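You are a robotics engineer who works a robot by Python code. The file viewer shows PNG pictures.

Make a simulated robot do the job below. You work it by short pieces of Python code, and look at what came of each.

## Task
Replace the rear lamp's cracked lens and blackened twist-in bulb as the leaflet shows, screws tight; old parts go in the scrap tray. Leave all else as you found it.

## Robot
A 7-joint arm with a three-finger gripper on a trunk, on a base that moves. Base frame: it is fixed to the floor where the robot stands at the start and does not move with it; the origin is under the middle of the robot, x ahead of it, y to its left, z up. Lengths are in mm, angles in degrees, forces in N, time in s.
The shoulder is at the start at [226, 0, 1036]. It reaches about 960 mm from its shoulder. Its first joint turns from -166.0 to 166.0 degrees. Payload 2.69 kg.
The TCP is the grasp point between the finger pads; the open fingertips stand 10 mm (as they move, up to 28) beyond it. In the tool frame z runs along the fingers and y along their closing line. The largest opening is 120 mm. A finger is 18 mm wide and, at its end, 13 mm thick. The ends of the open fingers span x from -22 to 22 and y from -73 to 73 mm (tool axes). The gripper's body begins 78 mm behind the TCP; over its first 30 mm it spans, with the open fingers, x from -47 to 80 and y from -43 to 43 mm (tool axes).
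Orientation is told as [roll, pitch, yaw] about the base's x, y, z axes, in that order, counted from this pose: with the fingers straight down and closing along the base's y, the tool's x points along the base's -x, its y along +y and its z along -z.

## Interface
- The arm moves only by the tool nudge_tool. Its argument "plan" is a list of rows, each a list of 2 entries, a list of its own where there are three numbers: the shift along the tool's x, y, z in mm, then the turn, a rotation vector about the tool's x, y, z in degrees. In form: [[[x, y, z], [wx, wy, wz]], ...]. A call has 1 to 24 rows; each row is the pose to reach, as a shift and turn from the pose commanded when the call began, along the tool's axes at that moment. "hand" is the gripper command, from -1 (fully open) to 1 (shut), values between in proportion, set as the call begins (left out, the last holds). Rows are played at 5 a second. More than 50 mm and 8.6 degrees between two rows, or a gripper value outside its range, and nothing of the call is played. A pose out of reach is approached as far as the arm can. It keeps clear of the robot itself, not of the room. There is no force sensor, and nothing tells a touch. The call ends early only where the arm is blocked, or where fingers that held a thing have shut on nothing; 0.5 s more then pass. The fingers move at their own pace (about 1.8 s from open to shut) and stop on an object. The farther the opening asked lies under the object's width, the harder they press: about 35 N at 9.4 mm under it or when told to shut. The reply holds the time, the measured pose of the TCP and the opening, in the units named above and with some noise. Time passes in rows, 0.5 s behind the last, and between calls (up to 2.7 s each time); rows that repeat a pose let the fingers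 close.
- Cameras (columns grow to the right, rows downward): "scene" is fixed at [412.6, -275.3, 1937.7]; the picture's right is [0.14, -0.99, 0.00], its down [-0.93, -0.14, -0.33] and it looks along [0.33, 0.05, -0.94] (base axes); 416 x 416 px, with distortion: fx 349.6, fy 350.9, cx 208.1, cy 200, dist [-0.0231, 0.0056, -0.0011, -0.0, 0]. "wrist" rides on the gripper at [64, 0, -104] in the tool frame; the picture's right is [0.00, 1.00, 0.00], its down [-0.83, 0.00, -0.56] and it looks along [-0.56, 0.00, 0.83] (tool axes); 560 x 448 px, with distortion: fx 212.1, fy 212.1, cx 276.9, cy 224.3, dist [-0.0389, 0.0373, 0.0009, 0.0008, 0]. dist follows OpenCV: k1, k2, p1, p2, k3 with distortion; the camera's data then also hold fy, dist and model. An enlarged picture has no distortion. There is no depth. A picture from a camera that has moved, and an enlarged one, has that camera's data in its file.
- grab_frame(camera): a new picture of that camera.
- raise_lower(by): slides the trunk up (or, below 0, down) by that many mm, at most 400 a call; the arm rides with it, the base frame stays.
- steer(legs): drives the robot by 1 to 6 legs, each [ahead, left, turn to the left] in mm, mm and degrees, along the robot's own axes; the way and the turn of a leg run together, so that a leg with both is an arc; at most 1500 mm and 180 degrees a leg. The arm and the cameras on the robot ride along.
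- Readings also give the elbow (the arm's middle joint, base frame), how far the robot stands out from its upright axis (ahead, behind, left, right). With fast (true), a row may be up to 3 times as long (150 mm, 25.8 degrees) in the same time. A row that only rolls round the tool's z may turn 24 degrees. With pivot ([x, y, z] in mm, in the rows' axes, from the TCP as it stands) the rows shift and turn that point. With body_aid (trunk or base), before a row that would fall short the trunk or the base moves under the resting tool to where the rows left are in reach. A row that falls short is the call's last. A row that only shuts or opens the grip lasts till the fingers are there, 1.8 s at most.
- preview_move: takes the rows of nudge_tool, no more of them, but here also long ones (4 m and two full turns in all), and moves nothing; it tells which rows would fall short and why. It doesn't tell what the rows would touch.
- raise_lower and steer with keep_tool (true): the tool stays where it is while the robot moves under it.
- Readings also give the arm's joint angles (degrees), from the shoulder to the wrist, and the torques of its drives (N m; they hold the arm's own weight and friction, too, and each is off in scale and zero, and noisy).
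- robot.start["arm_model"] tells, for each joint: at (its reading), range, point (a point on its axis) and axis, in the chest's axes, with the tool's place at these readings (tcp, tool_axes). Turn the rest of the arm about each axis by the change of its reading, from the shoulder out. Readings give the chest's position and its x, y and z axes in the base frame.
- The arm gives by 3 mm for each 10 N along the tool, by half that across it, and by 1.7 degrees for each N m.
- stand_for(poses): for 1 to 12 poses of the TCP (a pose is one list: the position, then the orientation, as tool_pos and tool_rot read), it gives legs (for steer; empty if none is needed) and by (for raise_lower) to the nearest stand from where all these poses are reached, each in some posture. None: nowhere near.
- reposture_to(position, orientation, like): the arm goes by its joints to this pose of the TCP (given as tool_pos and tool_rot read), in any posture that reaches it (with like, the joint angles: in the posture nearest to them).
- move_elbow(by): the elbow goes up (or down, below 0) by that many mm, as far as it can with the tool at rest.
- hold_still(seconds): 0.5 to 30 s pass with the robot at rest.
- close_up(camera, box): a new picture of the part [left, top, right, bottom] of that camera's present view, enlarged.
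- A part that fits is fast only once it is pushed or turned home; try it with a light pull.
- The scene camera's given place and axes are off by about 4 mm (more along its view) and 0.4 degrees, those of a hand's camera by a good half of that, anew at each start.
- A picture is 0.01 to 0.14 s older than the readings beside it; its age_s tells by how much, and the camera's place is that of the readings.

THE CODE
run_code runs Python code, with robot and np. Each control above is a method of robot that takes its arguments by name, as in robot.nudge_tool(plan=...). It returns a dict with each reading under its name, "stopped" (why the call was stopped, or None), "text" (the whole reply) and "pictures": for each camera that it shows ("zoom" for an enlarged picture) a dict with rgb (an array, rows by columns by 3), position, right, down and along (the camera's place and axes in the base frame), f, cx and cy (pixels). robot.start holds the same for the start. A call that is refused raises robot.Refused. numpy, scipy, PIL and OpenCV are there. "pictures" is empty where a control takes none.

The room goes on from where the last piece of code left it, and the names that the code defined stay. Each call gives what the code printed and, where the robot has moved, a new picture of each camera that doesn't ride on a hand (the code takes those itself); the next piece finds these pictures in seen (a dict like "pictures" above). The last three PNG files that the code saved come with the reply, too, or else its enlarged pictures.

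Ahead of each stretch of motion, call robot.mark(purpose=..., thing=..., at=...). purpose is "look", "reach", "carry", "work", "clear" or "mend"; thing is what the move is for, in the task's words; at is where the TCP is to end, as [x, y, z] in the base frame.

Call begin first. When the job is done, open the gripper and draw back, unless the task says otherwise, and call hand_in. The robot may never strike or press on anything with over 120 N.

Request:
begin()

```text
The code runs in /workdir/runs/start0.
t: 0.0
tool_pos: [606.8, 201.1, 1029.0]
tool_rot: [0.0, 0.0, 0.0]
opening: 120.0
joint angles: [-82.9, 103.1, 64.8, 106.5, 69.2, 109.4, 149.8]
joint torques: [-1.17, 14.99, -9.78, -2.96, -0.22, 0.21, 0.14]
elbow: [304.2, 343.0, 1136.1]
trunk travel left (down, up): [-613.0, 0.0]
robot x, y, heading: [4.6, 1.4, 0.1]
stands out: [657.0, 306.0, 410.0, 306.0]
chest position: [126.2, 0.1, 1036.0]
chest axes: [[1.0, 0.0, 0.0], [0.0, 1.0, 0.0], [0.0, 0.0, 1.0]]
at 0 s; pictures: scene
```

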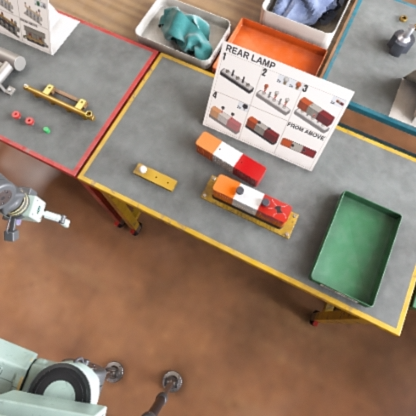

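```python
from PIL import Image
import cv2
def save(p,name,s=1):
    im=Image.fromarray(np.asarray(p['rgb']).astype(np.uint8))
    if s!=1: im=im.resize((int(im.width*s),int(im.height*s)),Image.LANCZOS)
    im.save(name)
print(robot.start.keys())
print(robot.start['arm_model'])
r=robot.close_up(camera='scene',box=[195,30,360,180]); print(r['text']); p=r['pictures']['zoom']; print({k:v for k,v in p.items() if k!='rgb'}, p['rgb'].shape); save(p,'a.png',2)
r=robot.close_up(camera='scene',box=[185,120,310,245]); save(r['pictures']['zoom'],'b.png',2)
r=robot.grab_frame(camera='wrist'); print(r['text']);save(r['pictures']['wrist'],'c.png',2)
```

```text
dict_keys(['stopped', 'text', 't', 'tool_pos', 'tool_rot', 'opening', 'joint angles', 'joint torques', 'elbow', 'trunk travel left (down, up)', 'robot x, y, heading', 'stands out', 'chest position', 'chest axes', 'pictures', 'arm_model'])
{'at': [-82.91, 103.07, 64.83, 106.54, 69.2, 109.44, 149.82], 'range': [[-164.0, 164.0], [-66.0, 124.0], [-147.0, 147.0], [2.0, 147.0], [-164.0, 164.0], [-115.0, 115.0], [-172.0, 172.0]], 'point': [[100.0, 0.0, 100.0], [100.0, 0.0, 0.0], [113.0, 104.4, 24.4], [174.6, 340.7, 96.0], [281.5, 316.7, 146.2], [481.0, 200.7, 227.7], [481.0, 200.7, 157.7]], 'axis': [[0.0, 0.0, -1.0], [0.9923, -0.1235, 0.0], [0.1203, 0.9666, 0.2261], [0.4474, 0.1506, -0.8816], [0.8153, -0.4738, 0.3328], [0.5025, 0.8646, -0.0002], [-0.0001, -0.0002, -1.0]], 'slides': [False, False, False, False, False, False, False], 'tcp': [481.0, 200.7, -7.7], 'tool_axes': [[-1.0, -0.0002, 0.0001], [-0.0002, 1.0, -0.0002], [-0.0001, -0.0002, -1.0]]}
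2.50 times; it has an f, cx and cy of its own
{'position': array([ 412.6, -275.3, 1937.7]), 'right': array([ 0.1438, -0.9896,  0.    ]), 'down': array([-0.9334, -0.1356, -0.3321]), 'along': array([ 0.3286,  0.0478, -0.9432]), 'f': 874.6, 'cx': 32.9, 'cy': 446.1, 'age_s': 0.048} (416, 416, 3)
taken
at 0 s; pictures: a.png, b.png, c.png
```

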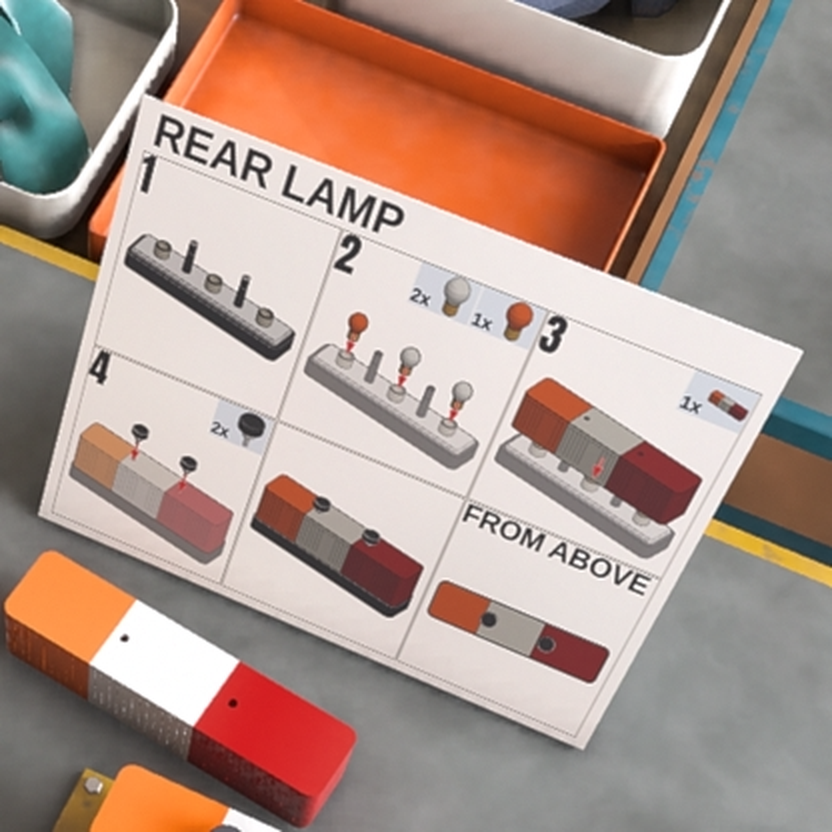

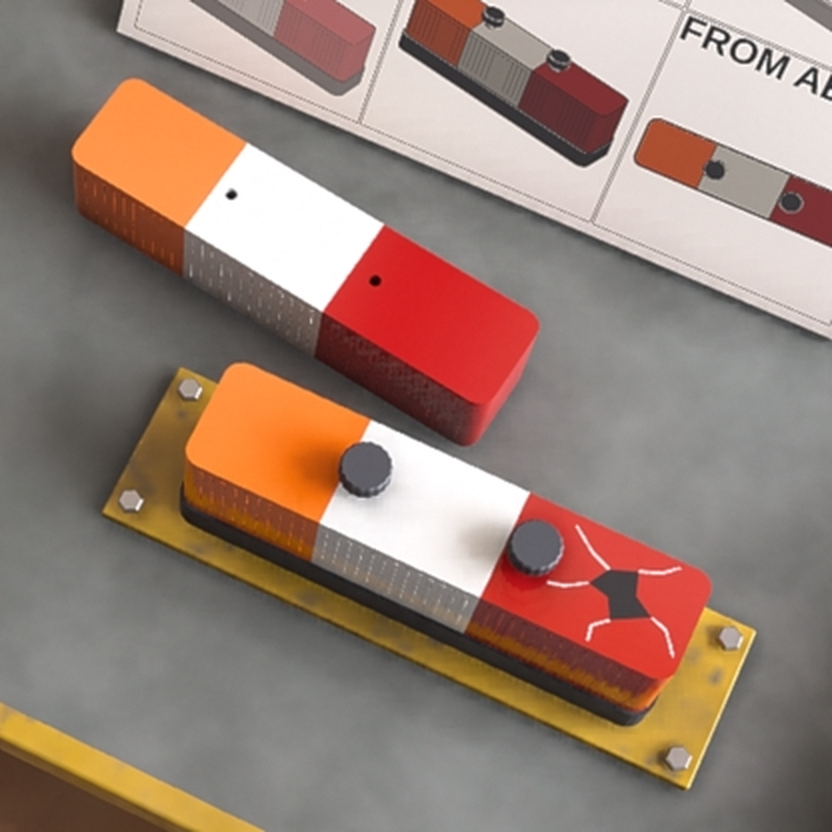

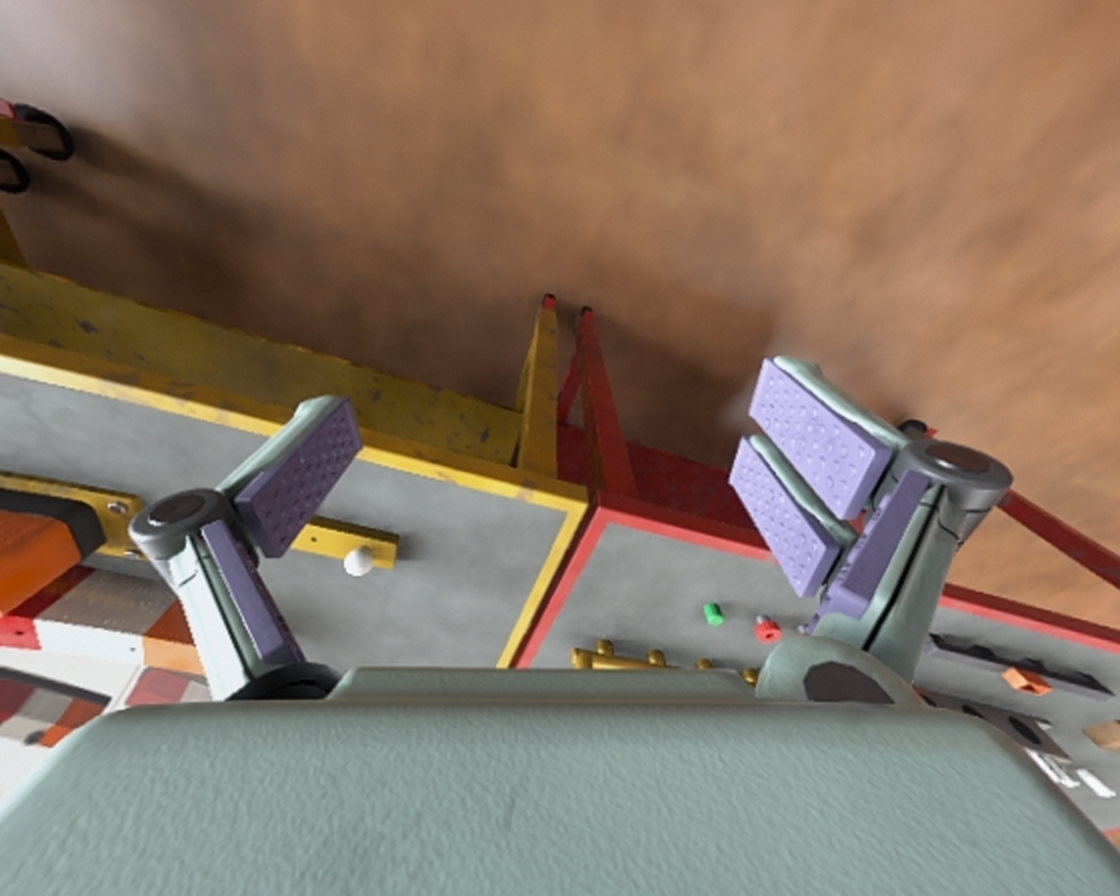

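```python
def cu(cam,box,name=None,s=2):
    r=robot.close_up(camera=cam,box=box); p=r['pictures']['zoom']
    if name: save(p,name,s)
    return p
z1=cu('scene',[122,145,188,211],'a.png')
z2=cu('scene',[295,180,425,310] if False else [286,180,416,310],'b.png')
z3=cu('scene',[245,65,310,130],'c.png')
print({k:v for k,v in robot.start['pictures']['scene'].items() if k!='rgb'})
w0=r['pictures']['wrist']
print({k:v for k,v in w0.items() if k!='rgb'})
```

```text
{'position': array([ 412.6, -275.3, 1937.7]), 'right': array([ 0.1438, -0.9896,  0.    ]), 'down': array([-0.9334, -0.1356, -0.3321]), 'along': array([ 0.3286,  0.0478, -0.9432]), 'f': 349.6, 'cx': 208.1, 'cy': 200.0, 'fy': 350.9, 'dist': array([-0.0231,  0.0056, -0.0011, -0.    ,  0.    ]), 'model': 'radial', 'age_s': 0.048}
{'position': array([ 544.4,  199.8, 1131.8]), 'right': array([-5.e-03,  1.e+00,  7.e-04]), 'down': array([0.8308, 0.0038, 0.5567]), 'along': array([ 0.5567,  0.0034, -0.8308]), 'f': 212.1, 'cx': 276.9, 'cy': 224.3, 'fy': 212.1, 'dist': array([-0.0389,  0.0373,  0.0009,  0.0008,  0.    ]), 'model': 'radial', 'age_s': 0.025}
at 0 s; pictures: a.png, b.png, c.png
```

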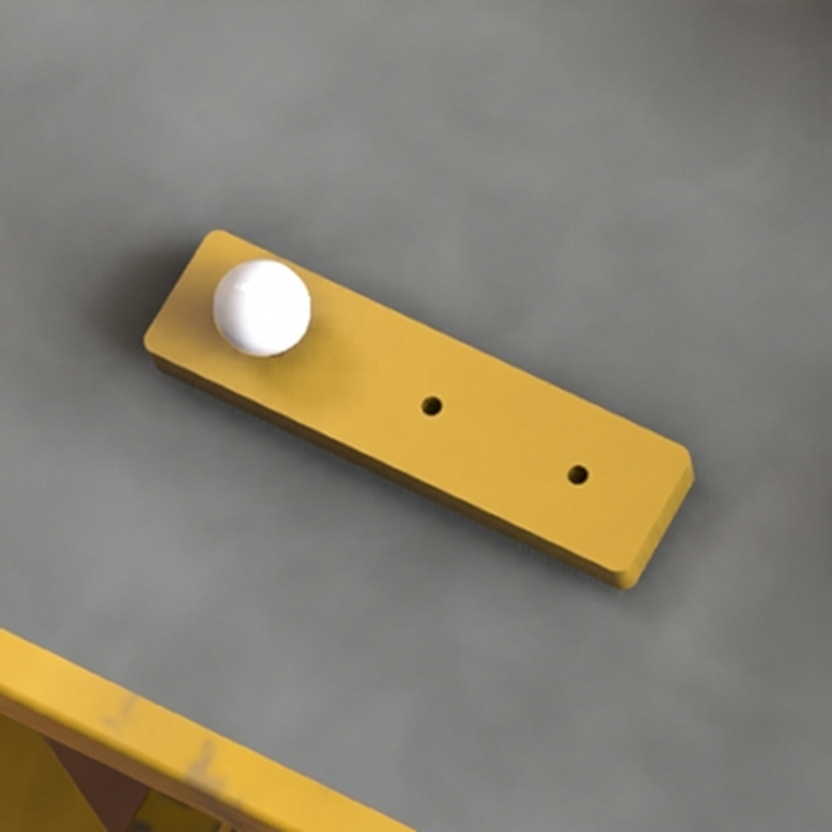

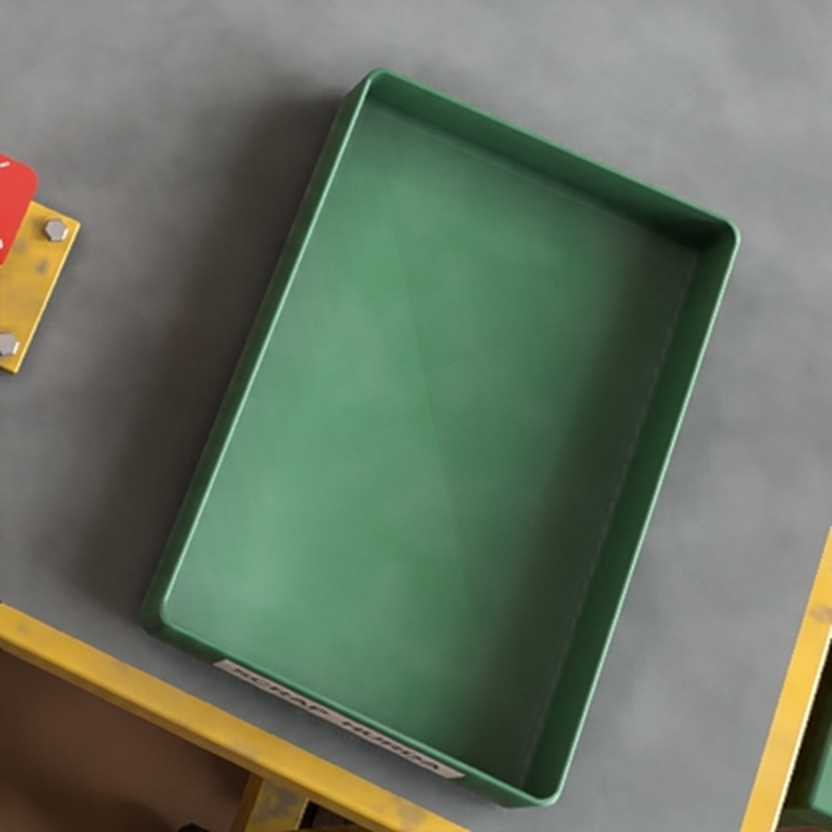

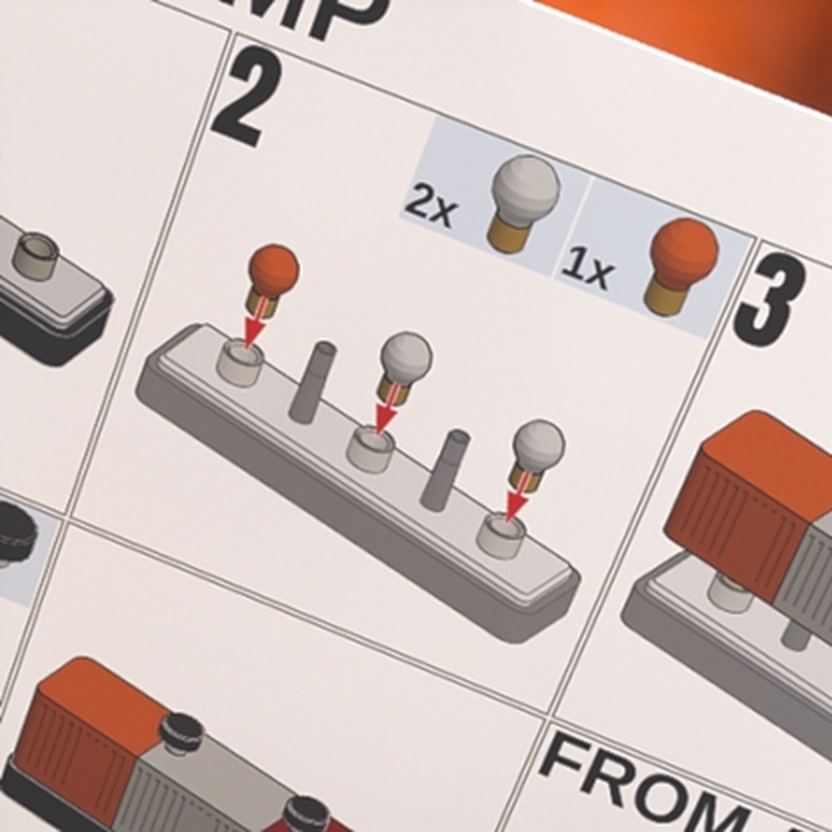

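```python
zl=cu('scene',[185,120,310,245])
w1=cu('wrist',[130,235,224,310],'a.png')
w2=cu('wrist',[0,220,140,332],'b.png')
w3=cu('scene',[200,90,266,156],'c.png')
for p in (w1,w2): print({k:v for k,v in p.items() if k!='rgb'},p['rgb'].shape)
```

```text
{'position': array([ 544.4,  199.8, 1131.8]), 'right': array([-5.e-03,  1.e+00,  7.e-04]), 'down': array([0.8308, 0.0038, 0.5567]), 'along': array([ 0.5567,  0.0034, -0.8308]), 'f': 1242.8, 'cx': 870.9, 'cy': -61.9, 'age_s': 0.025} (445, 560, 3)
{'position': array([ 544.4,  199.8, 1131.8]), 'right': array([-5.e-03,  1.e+00,  7.e-04]), 'down': array([0.8308, 0.0038, 0.5567]), 'along': array([ 0.5567,  0.0034, -0.8308]), 'f': 835.5, 'cx': 1081.7, 'cy': 17.5, 'age_s': 0.025} (445, 560, 3)
at 0 s; pictures: a.png, b.png, c.png
```

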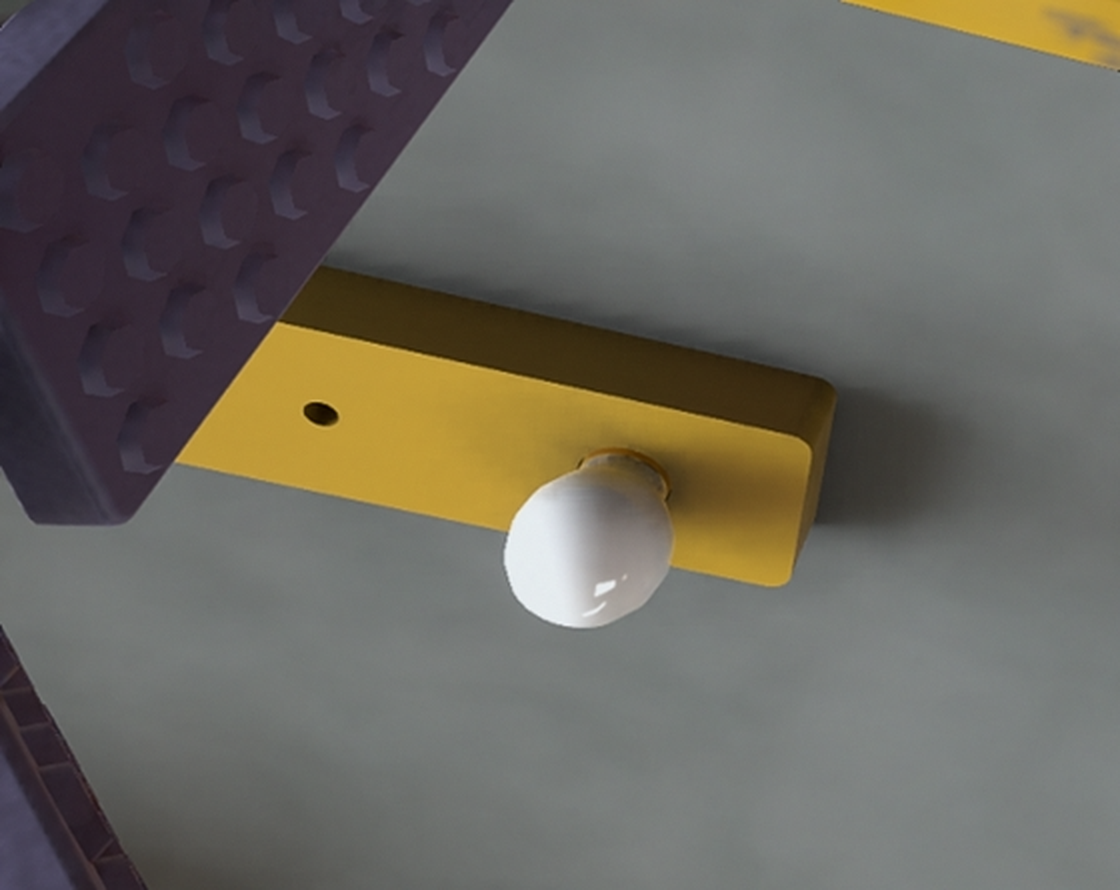

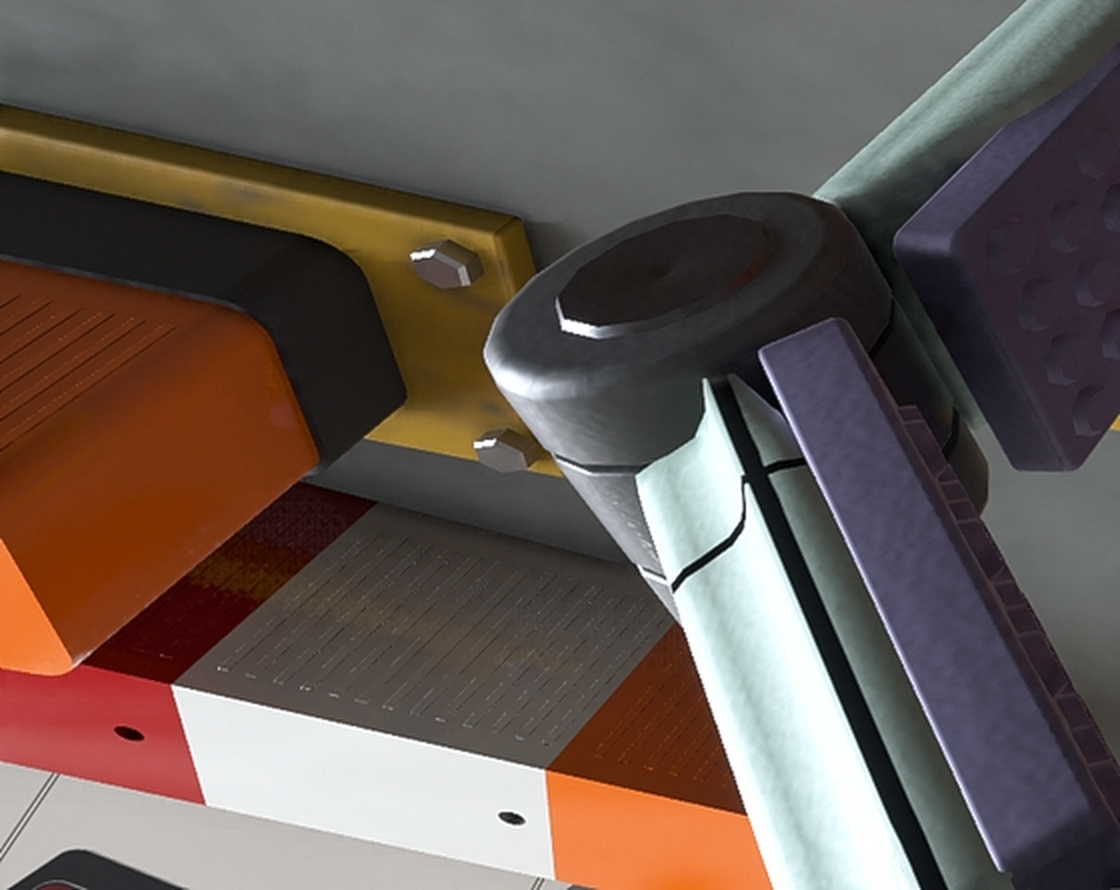

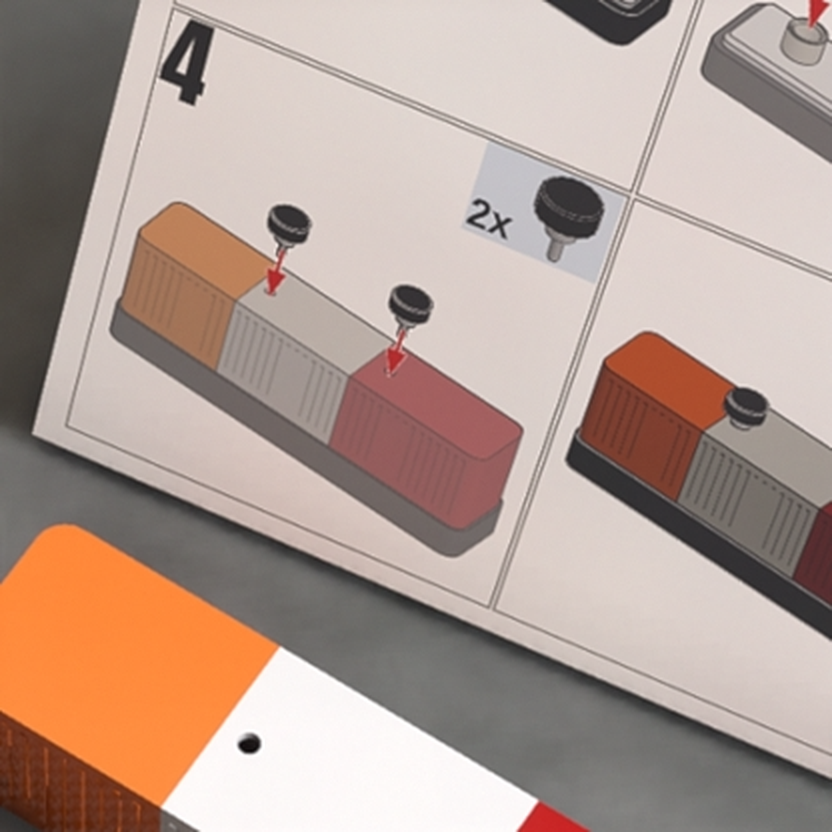

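```python
np.set_printoptions(precision=2,suppress=True,linewidth=150)
from scipy.spatial.transform import Rotation as Rot
def ray(p,u,v,s=2):
    u=(u+0.5)/s-0.5; v=(v+0.5)/s-0.5
    if 'dist' in p:
        K=np.array([[p['f'],0,p['cx']],[0,p.get('fy',p['f']),p['cy']],[0,0,1]])
        x,y=cv2.undistortPoints(np.array([[[u,v]]],float),K,np.array(p['dist']))[0,0]
    else:
        x=(u-p['cx'])/p['f']; y=(v-p['cy'])/p['f']
    d=np.array(p['right'])*x+np.array(p['down'])*y+np.array(p['along'])
    return np.array(p['position'],float),d/np.linalg.norm(d)
def tri(*rs):
    A=np.zeros((3,3));b=np.zeros(3)
    for o,d in rs:
        M=np.eye(3)-np.outer(d,d);A+=M;b+=M@o
    X=np.linalg.solve(A,b)
    return X,np.array([np.linalg.norm(np.cross(X-o,d)) for o,d in rs])
def atz(r,z):
    o,d=r; return o+d*(z-o[2])/d[2]
def proj(p,X,s=2):
    X=np.atleast_2d(X)-np.array(p['position'])
    c=np.stack([X@np.array(p['right']),X@np.array(p['down']),X@np.array(p['along'])],1)
    K=np.array([[p['f'],0,p['cx']],[0,p.get('fy',p['f']),p['cy']],[0,0,1]])
    uv=cv2.projectPoints(c,np.zeros(3),np.zeros(3),K,np.array(p.get('dist',np.zeros(5)),float))[0][:,0]
    return ((uv+0.5)*s-0.5).squeeze()
print('hole1',tri(ray(z1,431,405),ray(w1,321,413)))
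print('bulb',tri(ray(z1,262,307),ray(w1,588,547)))
print('bolt near',tri(ray(zl,130,500),ray(w2,441,269)))
print('bolt far',tri(ray(zl,189,389),ray(w2,502,454)))
print('lens h1',tri(ray(zl,231,194),ray(w2,511,818)))
print('lens h2',tri(ray(zl,375,281),ray(w2,129,733)))
print('lens c',tri(ray(zl,185,230),ray(w2,546,769)))
print('lens c2',tri(ray(zl,324,314),ray(w2,173,686)))
print('lens b2',tri(ray(zl,316,356),ray(w2,376,504)))
```

```text
hole1 (array([849.93, -33.28, 839.51]), array([1.53, 1.53]))
bulb (array([864.96,  13.41, 855.12]), array([1.98, 1.98]))
bolt near (array([ 811.9 , -205.05,  834.74]), array([0.26, 0.26]))
bolt far (array([ 876.39, -226.3 ,  834.06]), array([0.66, 0.66]))
lens h1 (array([ 966.13, -234.98,  879.77]), array([1.34, 1.34]))
lens h2 (array([ 929.39, -312.63,  878.69]), array([0.59, 0.59]))
lens c (array([ 943.41, -214.27,  879.47]), array([0.66, 0.66]))
lens c2 (array([ 908.85, -289.  ,  878.41]), array([0.49, 0.49]))
lens b2 (array([ 909.64, -288.89,  822.06]), array([0.54, 0.54]))
at 0 s; pictures: none, as the robot has not moved
```

```python
P=lambda p,u,v,z: atz(ray(p,u,v),z)
a=P(zl,185,230,879);b=P(zl,247,143,879);c=P(zl,324,314,879);d=P(zl,384,226,879)
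print('new lens width',np.linalg.norm(a-b),np.linalg.norm(c-d),'white len',np.linalg.norm(a-c),np.linalg.norm(b-d))
h1=P(zl,231,194,879);h2=P(zl,375,281,879);print(h1,h2,np.linalg.norm(h1-h2),np.degrees(np.arctan2(*(h1-h2)[[1,0]])))
print('ends',P(zl,97,112,879),P(zl,514,363,879),np.linalg.norm(P(zl,97,112,879)-P(zl,514,363,879)))
for z in (895,900,905,910):
    a=P(zl,320,522,z);b=P(zl,371,421,z);c=P(zl,481,596,z);d=P(zl,529,492,z)
    print(z,np.linalg.norm(a-b),np.linalg.norm(c-d),np.linalg.norm(a-c),np.linalg.norm(b-d),a,c)
print('old lens corner', tri(ray(zl,228,368),ray(w2,72,665)))
for z in (915,925,930): print(P(zl,366,467,z),P(zl,537,545,z))
print('plate',[P(zl,u,v,830) for u,v in((104,513),(180,367),(757,629),(689,787))])
print('tray',[P(z2,u,v,872) for u,v in((372,65),(743,225),(553,808),(157,620))])
print('holes',P(z1,431,405,839.5),P(z1,577,475,839.5))
s0=robot.start['pictures']['scene']
print('table',[atz(ray(s0,u,v,1),822) for u,v in((79,177),(399,334),(161,53))])
print('leaflet', [atz(ray(s0,u,v,1),822) for u,v in((203,124),(312,170))],[atz(ray(s0,u,v,1),1000) for u,v in((224,41),(354,92))])
za=cu('scene',[222,168,288,234],'a.png')
```

```text
new lens width 59.12217574520159 58.24366114185065 white len 83.54244544538926 83.57763476688052
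[ 967.85 -234.27  879.  ] [ 929.83 -312.38  879.  ] 86.88054370303244 64.04509460258132
ends [1004.8 -159.5  879. ] [ 895.16 -385.68  879.  ] 251.35118047229847
895 58.05406869328057 58.17363332295745 83.69607820900089 83.08973982068397 [ 792.31 -300.11  895.  ] [ 766.43 -379.71  895.  ]
900 57.77568531985927 57.89467660806826 83.29473516589638 82.69130431756385 [ 790.49 -299.99  900.  ] [ 764.74 -379.21  900.  ]
905 57.49730194643798 57.61571989317946 82.89339212279205 82.2928688144436 [ 788.67 -299.88  905.  ] [ 763.04 -378.71  905.  ]
910 57.21891857301656 57.33676317829025 82.49204907968752 81.89443331132341 [ 786.85 -299.76  910.  ] [ 761.34 -378.21  910.  ]
old lens corner (array([ 858.5 , -246.64,  909.22]), array([0.46, 0.46]))
[ 815.5 -317.8  915. ] [ 788.27 -401.11  915.  ]
[ 811.56 -317.38  925.  ] [ 784.59 -399.88  925.  ]
[ 809.59 -317.17  930.  ] [ 782.76 -399.26  930.  ]
plate [array([ 805.04, -192.63,  830.  ]), array([ 890.33, -219.51,  830.  ]), array([ 791.07, -524.07,  830.  ]), array([ 705.75, -495.99,  830.  ])]
tray [array([ 883.25, -658.81,  872.  ]), array([ 822.92, -845.53,  872.  ]), array([ 524.07, -747.19,  872.  ]), array([ 583.53, -561.89,  872.  ])]
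holes [851.38 -32.39 839.5 ] [836.92 -75.28 839.5 ]
table [array([820.12, 237.18, 822.  ]), array([ 461.91, -848.52,  822.  ]), array([1386.18,   55.85,  822.  ])]
leaflet [array([1089.69, -157.97,  822.  ]), array([ 963.  , -562.26,  822.  ])] [array([1311.42, -199.24, 1000.  ]), array([1168.31, -638.34, 1000.  ])]
at 0 s; pictures: a.png
```

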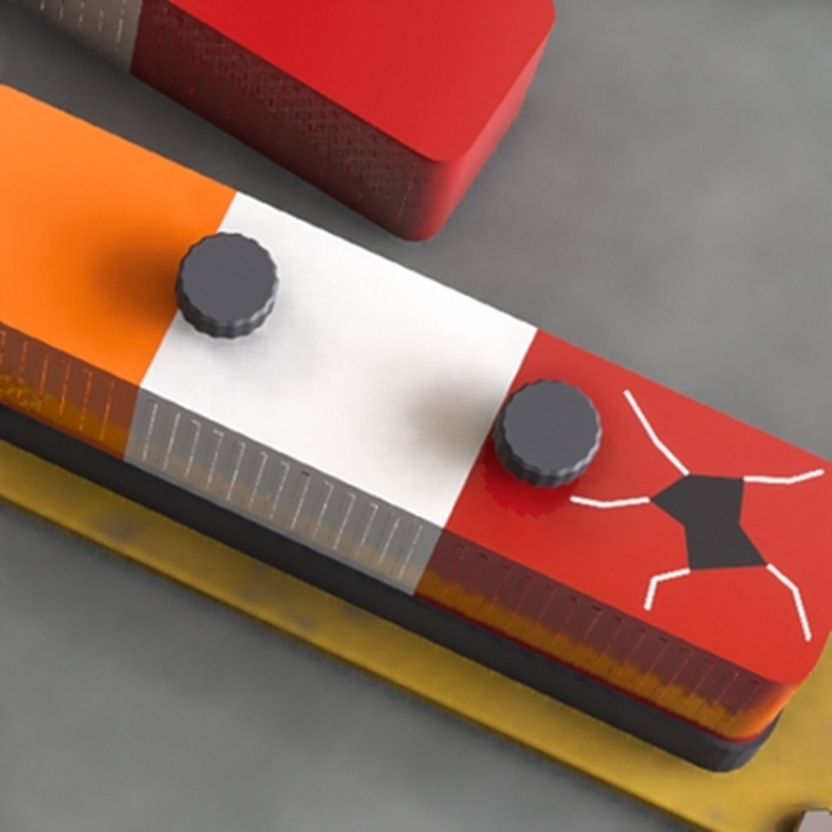

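```python
robot.mark(purpose='reach',thing='rear lamp screws',at=[794,-143,1029])
r=robot.steer(legs=[[176,-121,-18]])
print(r['text']); print(r['pictures'].keys())
last=r
g=robot.grab_frame(camera='wrist');print(g.keys()); wA=g['pictures']['wrist'];save(wA,'a.png',2)
```

```text
t: 1.9
tool_pos: [791.3, -144.7, 1028.1]
tool_rot: [0.1, 0.0, -18.1]
opening: 120.0
joint angles: [-82.9, 103.1, 64.8, 106.5, 69.2, 109.4, 149.8]
joint torques: [-1.2, 14.51, -9.87, -3.04, -0.21, 0.23, 0.09]
elbow: [541.6, 81.4, 1129.3]
trunk travel left (down, up): [-613.0, 0.0]
robot x, y, heading: [153.5, -144.6, -18.1]
stands out: [657.0, 306.0, 410.0, 306.0]
chest position: [271.5, -185.9, 1036.2]
chest axes: [[0.9504, -0.3109, -0.0004], [0.3109, 0.9504, 0.0003], [0.0003, -0.0004, 1.0]]
dict_keys([])
dict_keys(['stopped', 'text', 'taken', 'pictures'])
at 2 s; pictures: scene, a.png
```

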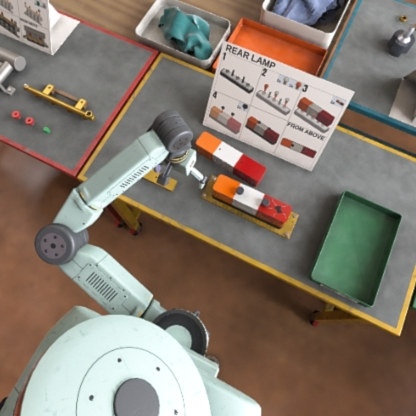

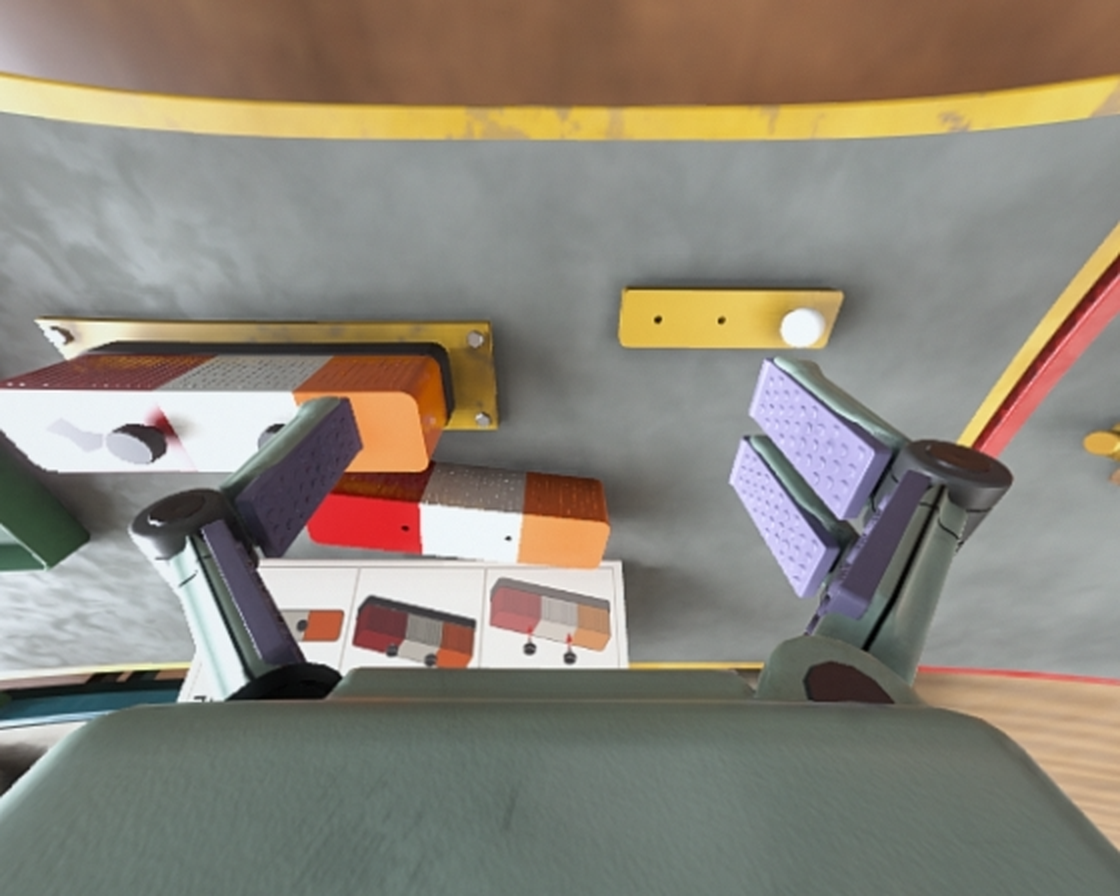

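```python
wA1=cu('wrist',[305,110,425,206],'a.png')
wA2=cu('wrist',[40,160,160,256],'b.png')
wA3=cu('wrist',[150,155,315,287],'c.png')
for p in (wA,wA1,wA2,wA3): print({k:v for k,v in p.items() if k!='rgb'})
```

```text
{'position': array([ 731.2, -126.4, 1131.7]), 'right': array([ 0.31,  0.95, -0.  ]), 'down': array([ 0.79, -0.26,  0.56]), 'along': array([ 0.53, -0.17, -0.83]), 'f': 212.1, 'cx': 276.9, 'cy': 224.3, 'fy': 212.1, 'dist': array([-0.04,  0.04,  0.  ,  0.  ,  0.  ]), 'model': 'radial', 'age_s': 0.037}
{'position': array([ 731.2, -126.4, 1131.7]), 'right': array([ 0.31,  0.95, -0.  ]), 'down': array([ 0.79, -0.26,  0.56]), 'along': array([ 0.53, -0.17, -0.83]), 'f': 970.8, 'cx': -126.4, 'cy': 529.0, 'age_s': 0.037}
{'position': array([ 731.2, -126.4, 1131.7]), 'right': array([ 0.31,  0.95, -0.  ]), 'down': array([ 0.79, -0.26,  0.56]), 'along': array([ 0.53, -0.17, -0.83]), 'f': 972.8, 'cx': 1090.8, 'cy': 298.7, 'age_s': 0.037}
{'position': array([ 731.2, -126.4, 1131.7]), 'right': array([ 0.31,  0.95, -0.  ]), 'down': array([ 0.79, -0.26,  0.56]), 'along': array([ 0.53, -0.17, -0.83]), 'f': 707.8, 'cx': 430.4, 'cy': 234.2, 'age_s': 0.037}
at 2 s; pictures: a.png, b.png, c.png
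```

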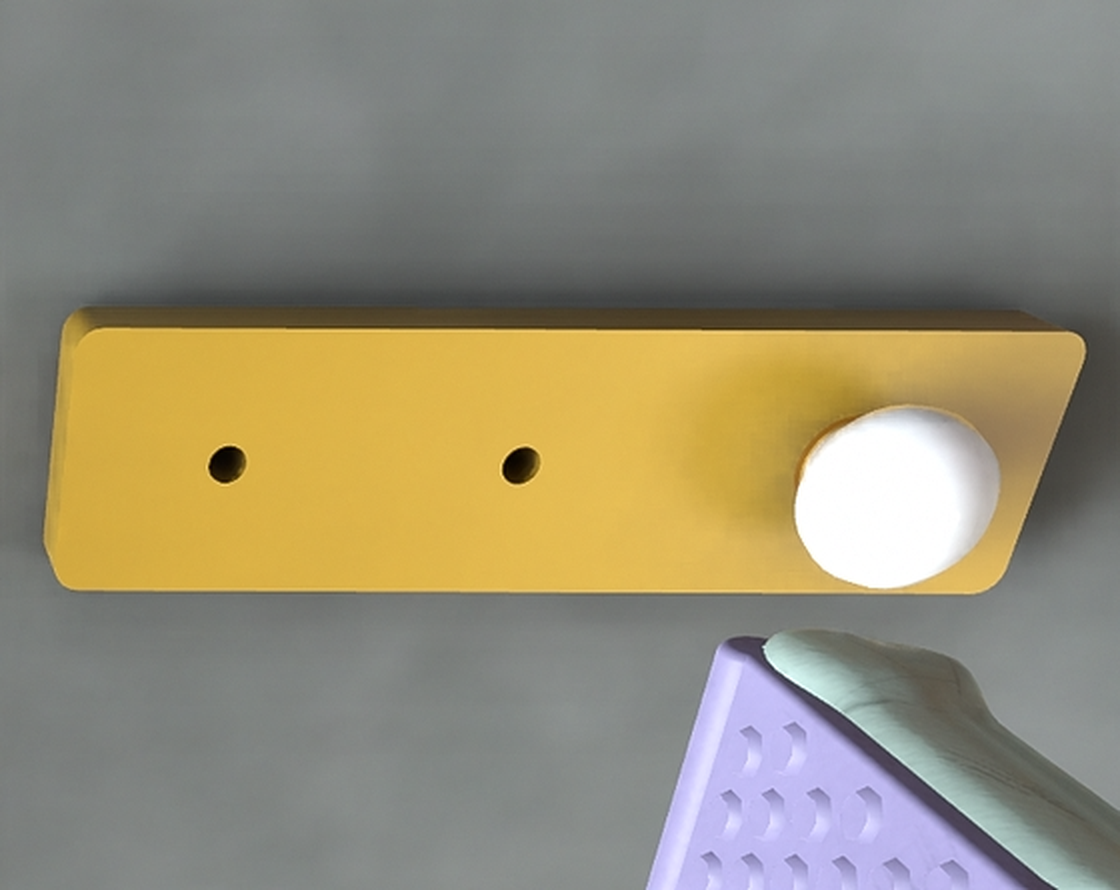

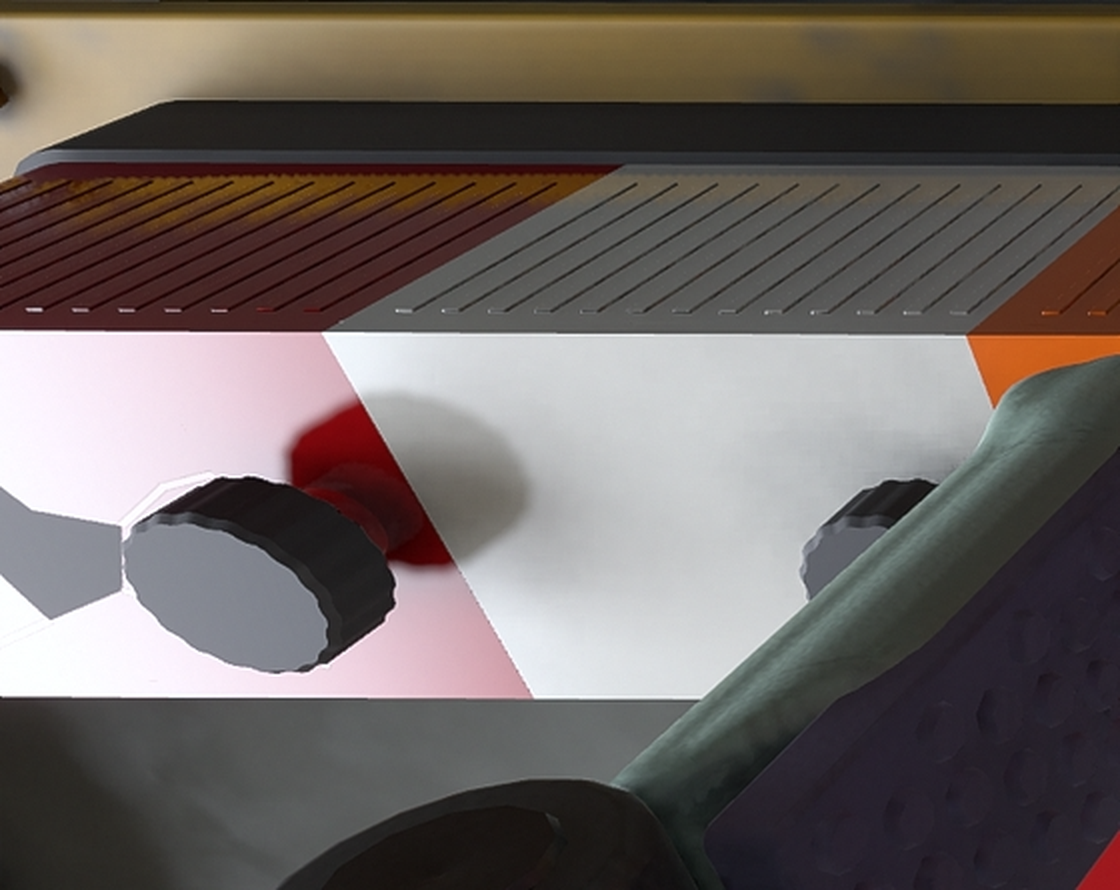

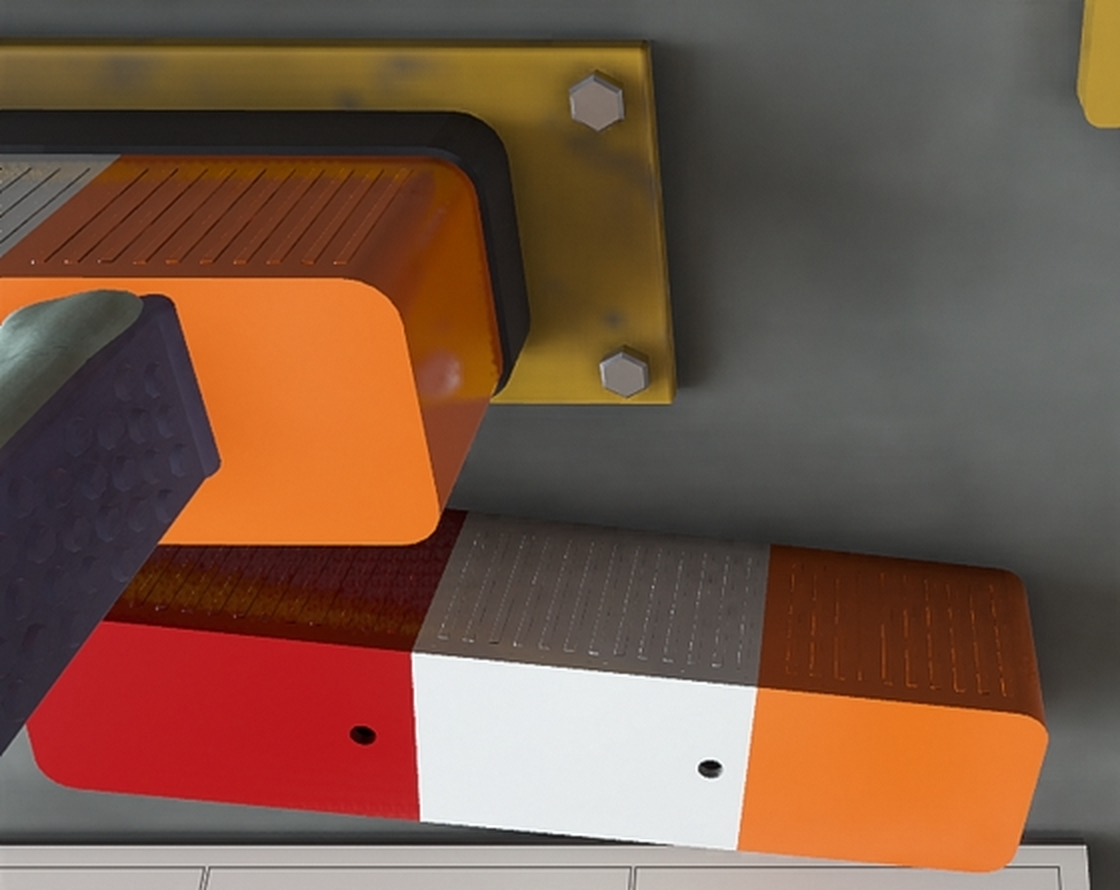

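```python
from scipy.optimize import least_squares
OBS=[]
def ob(p,**kw):
    for k,(u,v) in kw.items(): OBS.append((k,p,u,v))
ob(z1,bh1=(431,405),bh2=(577,475),nb=(262,307))
ob(w1,bh1=(321,413),nb=(588,547))
ob(wA1,bh1=(520.5,465),bh2=(227,464),nb=(897,497))
ob(zl,boltn=(130,500),boltf=(189,389),nh1=(231,194),nh2=(375,281),nc1=(185,230),nc2=(324,314),nb2=(316,356),nf1=(247,143),nf2=(384,226))
ob(w2,boltn=(441,269),boltf=(502,454),nh1=(511,818),nh2=(129,733),nc1=(546,769),nc2=(173,686),nb2=(376,504),nf2=(206,805))
ob(wA3,boltn=(596,103),boltf=(622,374),nh1=(710,768),nh2=(362,735),nc1=(758,687),nc2=(412,652),nb2=(467,512),nf1=(737,850),nf2=(420,820))
ob(za,oc1=(140,385),oc2=(444,527),of1=(238,191),of2=(537,329),s1=(227,280),s2=(548,428),ob2=(414,594))
ob(wA2,oc1=(967,335),oc2=(323,332),of2=(535,698),s2=(225,597),ob2=(626,165))
def is_scene(p): return p['position'][2]>1900
CAL=dict(s=np.zeros(6),w=np.zeros(6))
def corr(p,c=None,e=None):
    if c is None: c=CAL['s' if is_scene(p) else 'w']
    if e is not None: c=c+e
    R=np.stack([p['right'],p['down'],p['along']],1).astype(float)
    U,_,Vt=np.linalg.svd(R);R=U@Vt
    q=dict(p); q['position']=np.array(p['position'])+R@c[:3]
    R2=R@Rot.from_rotvec(np.radians(c[3:])).as_matrix()
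    q['right'],q['down'],q['along']=R2.T
    return q
def camdir(p,u,v):
    o,d=ray(corr(p,np.zeros(6)),u,v); q=corr(p,np.zeros(6))
    return np.array([d@q['right'],d@q['down'],d@q['along']])
PT={}
def BA(extra=None,show=True):
    names=sorted({o[0] for o in OBS if len({tuple(q[1]['position']) for q in OBS if q[0]==o[0]})>1})
    obs=[(k,p,camdir(p,u,v),u,v) for k,p,u,v in OBS if k in names]
    keys=sorted({tuple(o[1]['position']) for o in obs}); cam={tuple(o[1]['position']):o[1] for o in obs}
    X0=[tri(*[ray(corr(p),u,v) for k,p,d,u,v in obs if k==n])[0] for n in names]
    x0=np.r_[CAL['s'],CAL['w'],np.zeros(6*len(keys)),np.ravel(X0)]
    def f(x):
        E=x[12:12+6*len(keys)].reshape(-1,6);X=dict(zip(names,x[12+6*len(keys):].reshape(-1,3)))
        C={k:corr(cam[k],x[:6] if is_scene(cam[k]) else x[6:12],E[i]) for i,k in enumerate(keys)}
        res=[]
        for k,p,d,u,v in obs:
            q=C[tuple(p['position'])];Y=X[k]-q['position'];Y=np.array([Y@q['right'],Y@q['down'],Y@q['along']])
            res+=list((Y[:2]/Y[2]-d[:2]/d[2])*min(p['f'],1300)*2/1.2)
        res+=list(x[:6]/[3,3,6,.3,.3,.3])+list(x[6:12]/[1.7,1.7,3,.18,.18,.18])+list((E/[.3,.3,.3,.05,.05,.05]).ravel())
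        if extra: res+=list(extra(X))
        return np.array(res)
    s=least_squares(f,x0); cov=np.linalg.inv(s.jac.T@s.jac); sd=np.sqrt(np.diag(cov))
    CAL['s']=s.x[:6];CAL['w']=s.x[6:12]
    for i,n in enumerate(names):
        j=12+6*len(keys)+3*i; PT[n]=s.x[j:j+3]
        if show: print(n,PT[n],sd[j:j+3])
    print('cal',CAL,sd[6:12],'rms',np.sqrt(np.mean(s.fun[:2*len(obs)]**2)),'pose rms',np.sqrt(np.mean(s.x[12:12+6*len(keys)].reshape(-1,6)**2,0)))
    rr=np.abs(s.fun[:2*len(obs)]).reshape(-1,2).max(1)
    print('worst',[(obs[i][0],obs[i][3:],round(rr[i],1)) for i in np.argsort(-rr)[:4]])
def ex(X):
    r=[(X['bh1'][2]-X['bh2'][2])/.1]
    for k in ('nh2','nc1','nc2','nf1','nf2'): r.append((X[k][2]-X['nh1'][2])/.15)
    for k in ('oc2','of2'): r.append((X[k][2]-X['oc1'][2])/.15)
    return r
BA(ex)

R0=np.diag([-1.,1,-1])
def Rz(y): return Rot.from_euler('z',y,degrees=True).as_matrix()
def Rtool(rot): return Rot.from_euler('xyz',rot,degrees=True).as_matrix()@R0
CMD=dict(p=np.array([791.3,-144.7,1028.4]),yaw=-18.1)
LOG=[]
def rows_of(poses):
    R=Rz(CMD['yaw'])@R0; out=[]
    for q in poses:
        out.append([[float(v) for v in R.T@(np.array(q[:3])-CMD['p'])],[0.,0.,float(-(q[3]-CMD['yaw']))]])
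    return out
def path(wps,v=200,w=40,blend=25,acc=500,vend=None):
    W=[np.r_[CMD['p'],CMD['yaw']]]+[np.array(q,float) for q in wps]
    pts=[W[0]]
    for i in range(1,len(W)-1):
        a,b,c=W[i-1],W[i],W[i+1]
        la=np.linalg.norm((b-a)[:3]);lc=np.linalg.norm((c-b)[:3])
        A=b+(a-b)*min(.5,blend/max(la,1e-6));C=b+(c-b)*min(.5,blend/max(lc,1e-6))
        pts+=list(np.linspace(pts[-1],A,40)[1:])
        pts+=[(1-t)**2*A+2*t*(1-t)*b+t*t*C for t in np.linspace(0,1,30)[1:]]
    pts+=list(np.linspace(pts[-1],W[-1],80)[1:]);pts=np.array(pts)
    d=np.diff(pts,axis=0);ds=np.maximum(np.linalg.norm(d[:,:3],axis=1),np.abs(d[:,3])*v/w)+1e-9
    s=np.r_[0,np.cumsum(ds)];m=(s[1:]+s[:-1])/2
    vv=np.minimum(v,np.minimum(np.sqrt(2*acc*m),np.sqrt(2*(vend or acc)*(s[-1]-m))))
    t=np.r_[0,np.cumsum(ds/vv)];n=max(1,int(np.ceil(t[-1]/.2)))
    T=np.linspace(0,t[-1],n+1)[1:]
    return np.stack([np.interp(T,t,pts[:,k]) for k in range(4)],1)
def play(poses,hand=None,**kw):
    global last
    poses=np.array(poses,float)
    for i in range(0,len(poses),24):
        ch=poses[i:i+24]
        a=dict(plan=rows_of(ch),**kw)
        if hand is not None and i==0: a['hand']=float(hand)
        last=robot.nudge_tool(**a)
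        CMD['p']=ch[-1,:3].copy();CMD['yaw']=ch[-1,3]
        LOG.append((ch[-1].copy(),last))
        print('t',last['t'],'cmd',ch[-1],'meas',last['tool_pos'],last['tool_rot'],'open',last['opening'],'\n  q',last['joint angles'],'tq',last['joint torques'],'STOP' if last['stopped'] else '',last['stopped'] or '')
        if last['stopped']: print(last['text']); raise RuntimeError('stopped')
    return last
def H(mm): return 1-2*mm/120
def here(): return np.r_[CMD['p'],CMD['yaw']]
def wr(name='a.png'):
    p=robot.grab_frame(camera='wrist')['pictures']['wrist']
    if name: save(p,name,2)
    return p
S1=atz(ray(corr(za),227,280),PT['s2'][2]);print(S1)
pv=robot.preview_move(plan=rows_of([[S1[0],S1[1],990,-50],[S1[0],S1[1],938,-50],[S1[0],S1[1],938,70],[S1[0],S1[1],938,190],[S1[0],S1[1],938,270]]))
print(pv)
```

```text
bh1 [852.39 -40.54 834.26] [2.45 1.78 2.91]
bh2 [838.21 -83.34 834.26] [2.39 1.75 2.91]
boltf [ 876.94 -234.93  831.42] [2.48 1.83 3.08]
boltn [ 812.15 -213.11  831.97] [2.33 1.73 3.03]
nb [867.72   6.92 850.04] [2.49 1.82 2.88]
nb2 [ 909.09 -296.64  820.58] [2.59 1.96 3.17]
nc1 [ 944.13 -221.71  878.25] [2.64 1.88 3.05]
nc2 [ 908.67 -295.95  878.2 ] [2.53 1.91 3.05]
nf1 [ 996.88 -247.03  878.25] [2.85 1.97 3.06]
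nf2 [ 960.61 -321.36  878.25] [2.69 2.01 3.06]
nh1 [ 966.41 -242.89  878.25] [2.71 1.93 3.05]
nh2 [ 928.93 -320.48  878.23] [2.59 1.97 3.06]
ob2 [ 760.9  -385.6   849.61] [2.2  1.97 3.2 ]
oc1 [ 786.55 -307.11  907.92] [2.2  1.76 2.98]
oc2 [ 760.66 -385.22  907.9 ] [2.14 1.89 2.98]
of2 [ 815.89 -403.56  907.93] [2.27 1.98 2.98]
s2 [ 783.54 -406.04  926.57] [2.18 1.98 2.96]
cal {'s': array([ 0.69, -0.53,  2.7 , -0.11,  0.35, -0.01]), 'w': array([ 1.12, -0.69, -2.01, -0.  , -0.25,  0.15])} [1.58 1.56 2.8  0.13 0.1  0.1 ] rms 0.49853367133278365 pose rms [0.05 0.03 0.1  0.01 0.02 0.02]
worst [('nc2', (324, 314), np.float64(2.1)), ('nc1', (185, 230), np.float64(1.1)), ('boltf', (189, 389), np.float64(1.1)), ('boltf', (622, 374), np.float64(1.0))]
[ 810.29 -324.3   926.57]
{'stopped': None, 'text': 'every row is in reach', 'every row is in reach': '', 'pictures': {}}
at 2 s; pictures: scene
```

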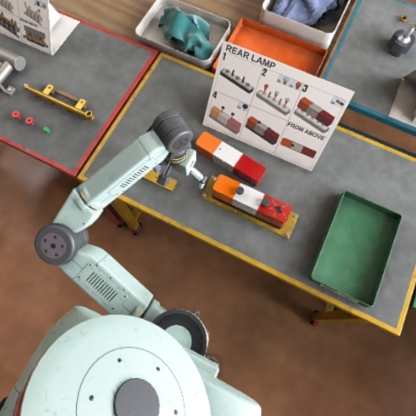

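```python
robot.mark(purpose='reach',thing='left lens screw',at=[810,-324,940])
play(path([[808,-305,1015,-42],[810.3,-324.3,978,-45]],blend=40),hand=H(48))
wB=wr('a.png')
def cuX(X,half,name,cam='wrist'):
    p=wr(None) if cam=='wrist' else s0
    u,v=proj(corr(p),X,1); ar=0.8 if cam=='wrist' else 1
    Wd,Ht=(560,448) if cam=='wrist' else (416,416)
    u=np.clip(u,half,Wd-half);v=np.clip(v,half*ar,Ht-half*ar)
    return cu(cam,[int(u-half),int(v-half*ar),int(u+half),int(v+half*ar)],name)
wB1=cuX(S1,70,'b.png')
wB2=cuX(PT['s2'],80,'c.png')
```

```text
t 4.4 cmd [ 810.3 -324.3  978.   -45. ] meas [811.4, -321.3, 978.7] [-0.1, 0.1, -44.9] open 47.7 
  q [-60.3, 104.9, 74.4, 106.0, 71.0, 100.2, 157.3] tq [-1.66, 14.73, -10.56, -3.1, -0.22, 0.2, 0.13]
at 4 s; pictures: scene, a.png, b.png, c.png
```

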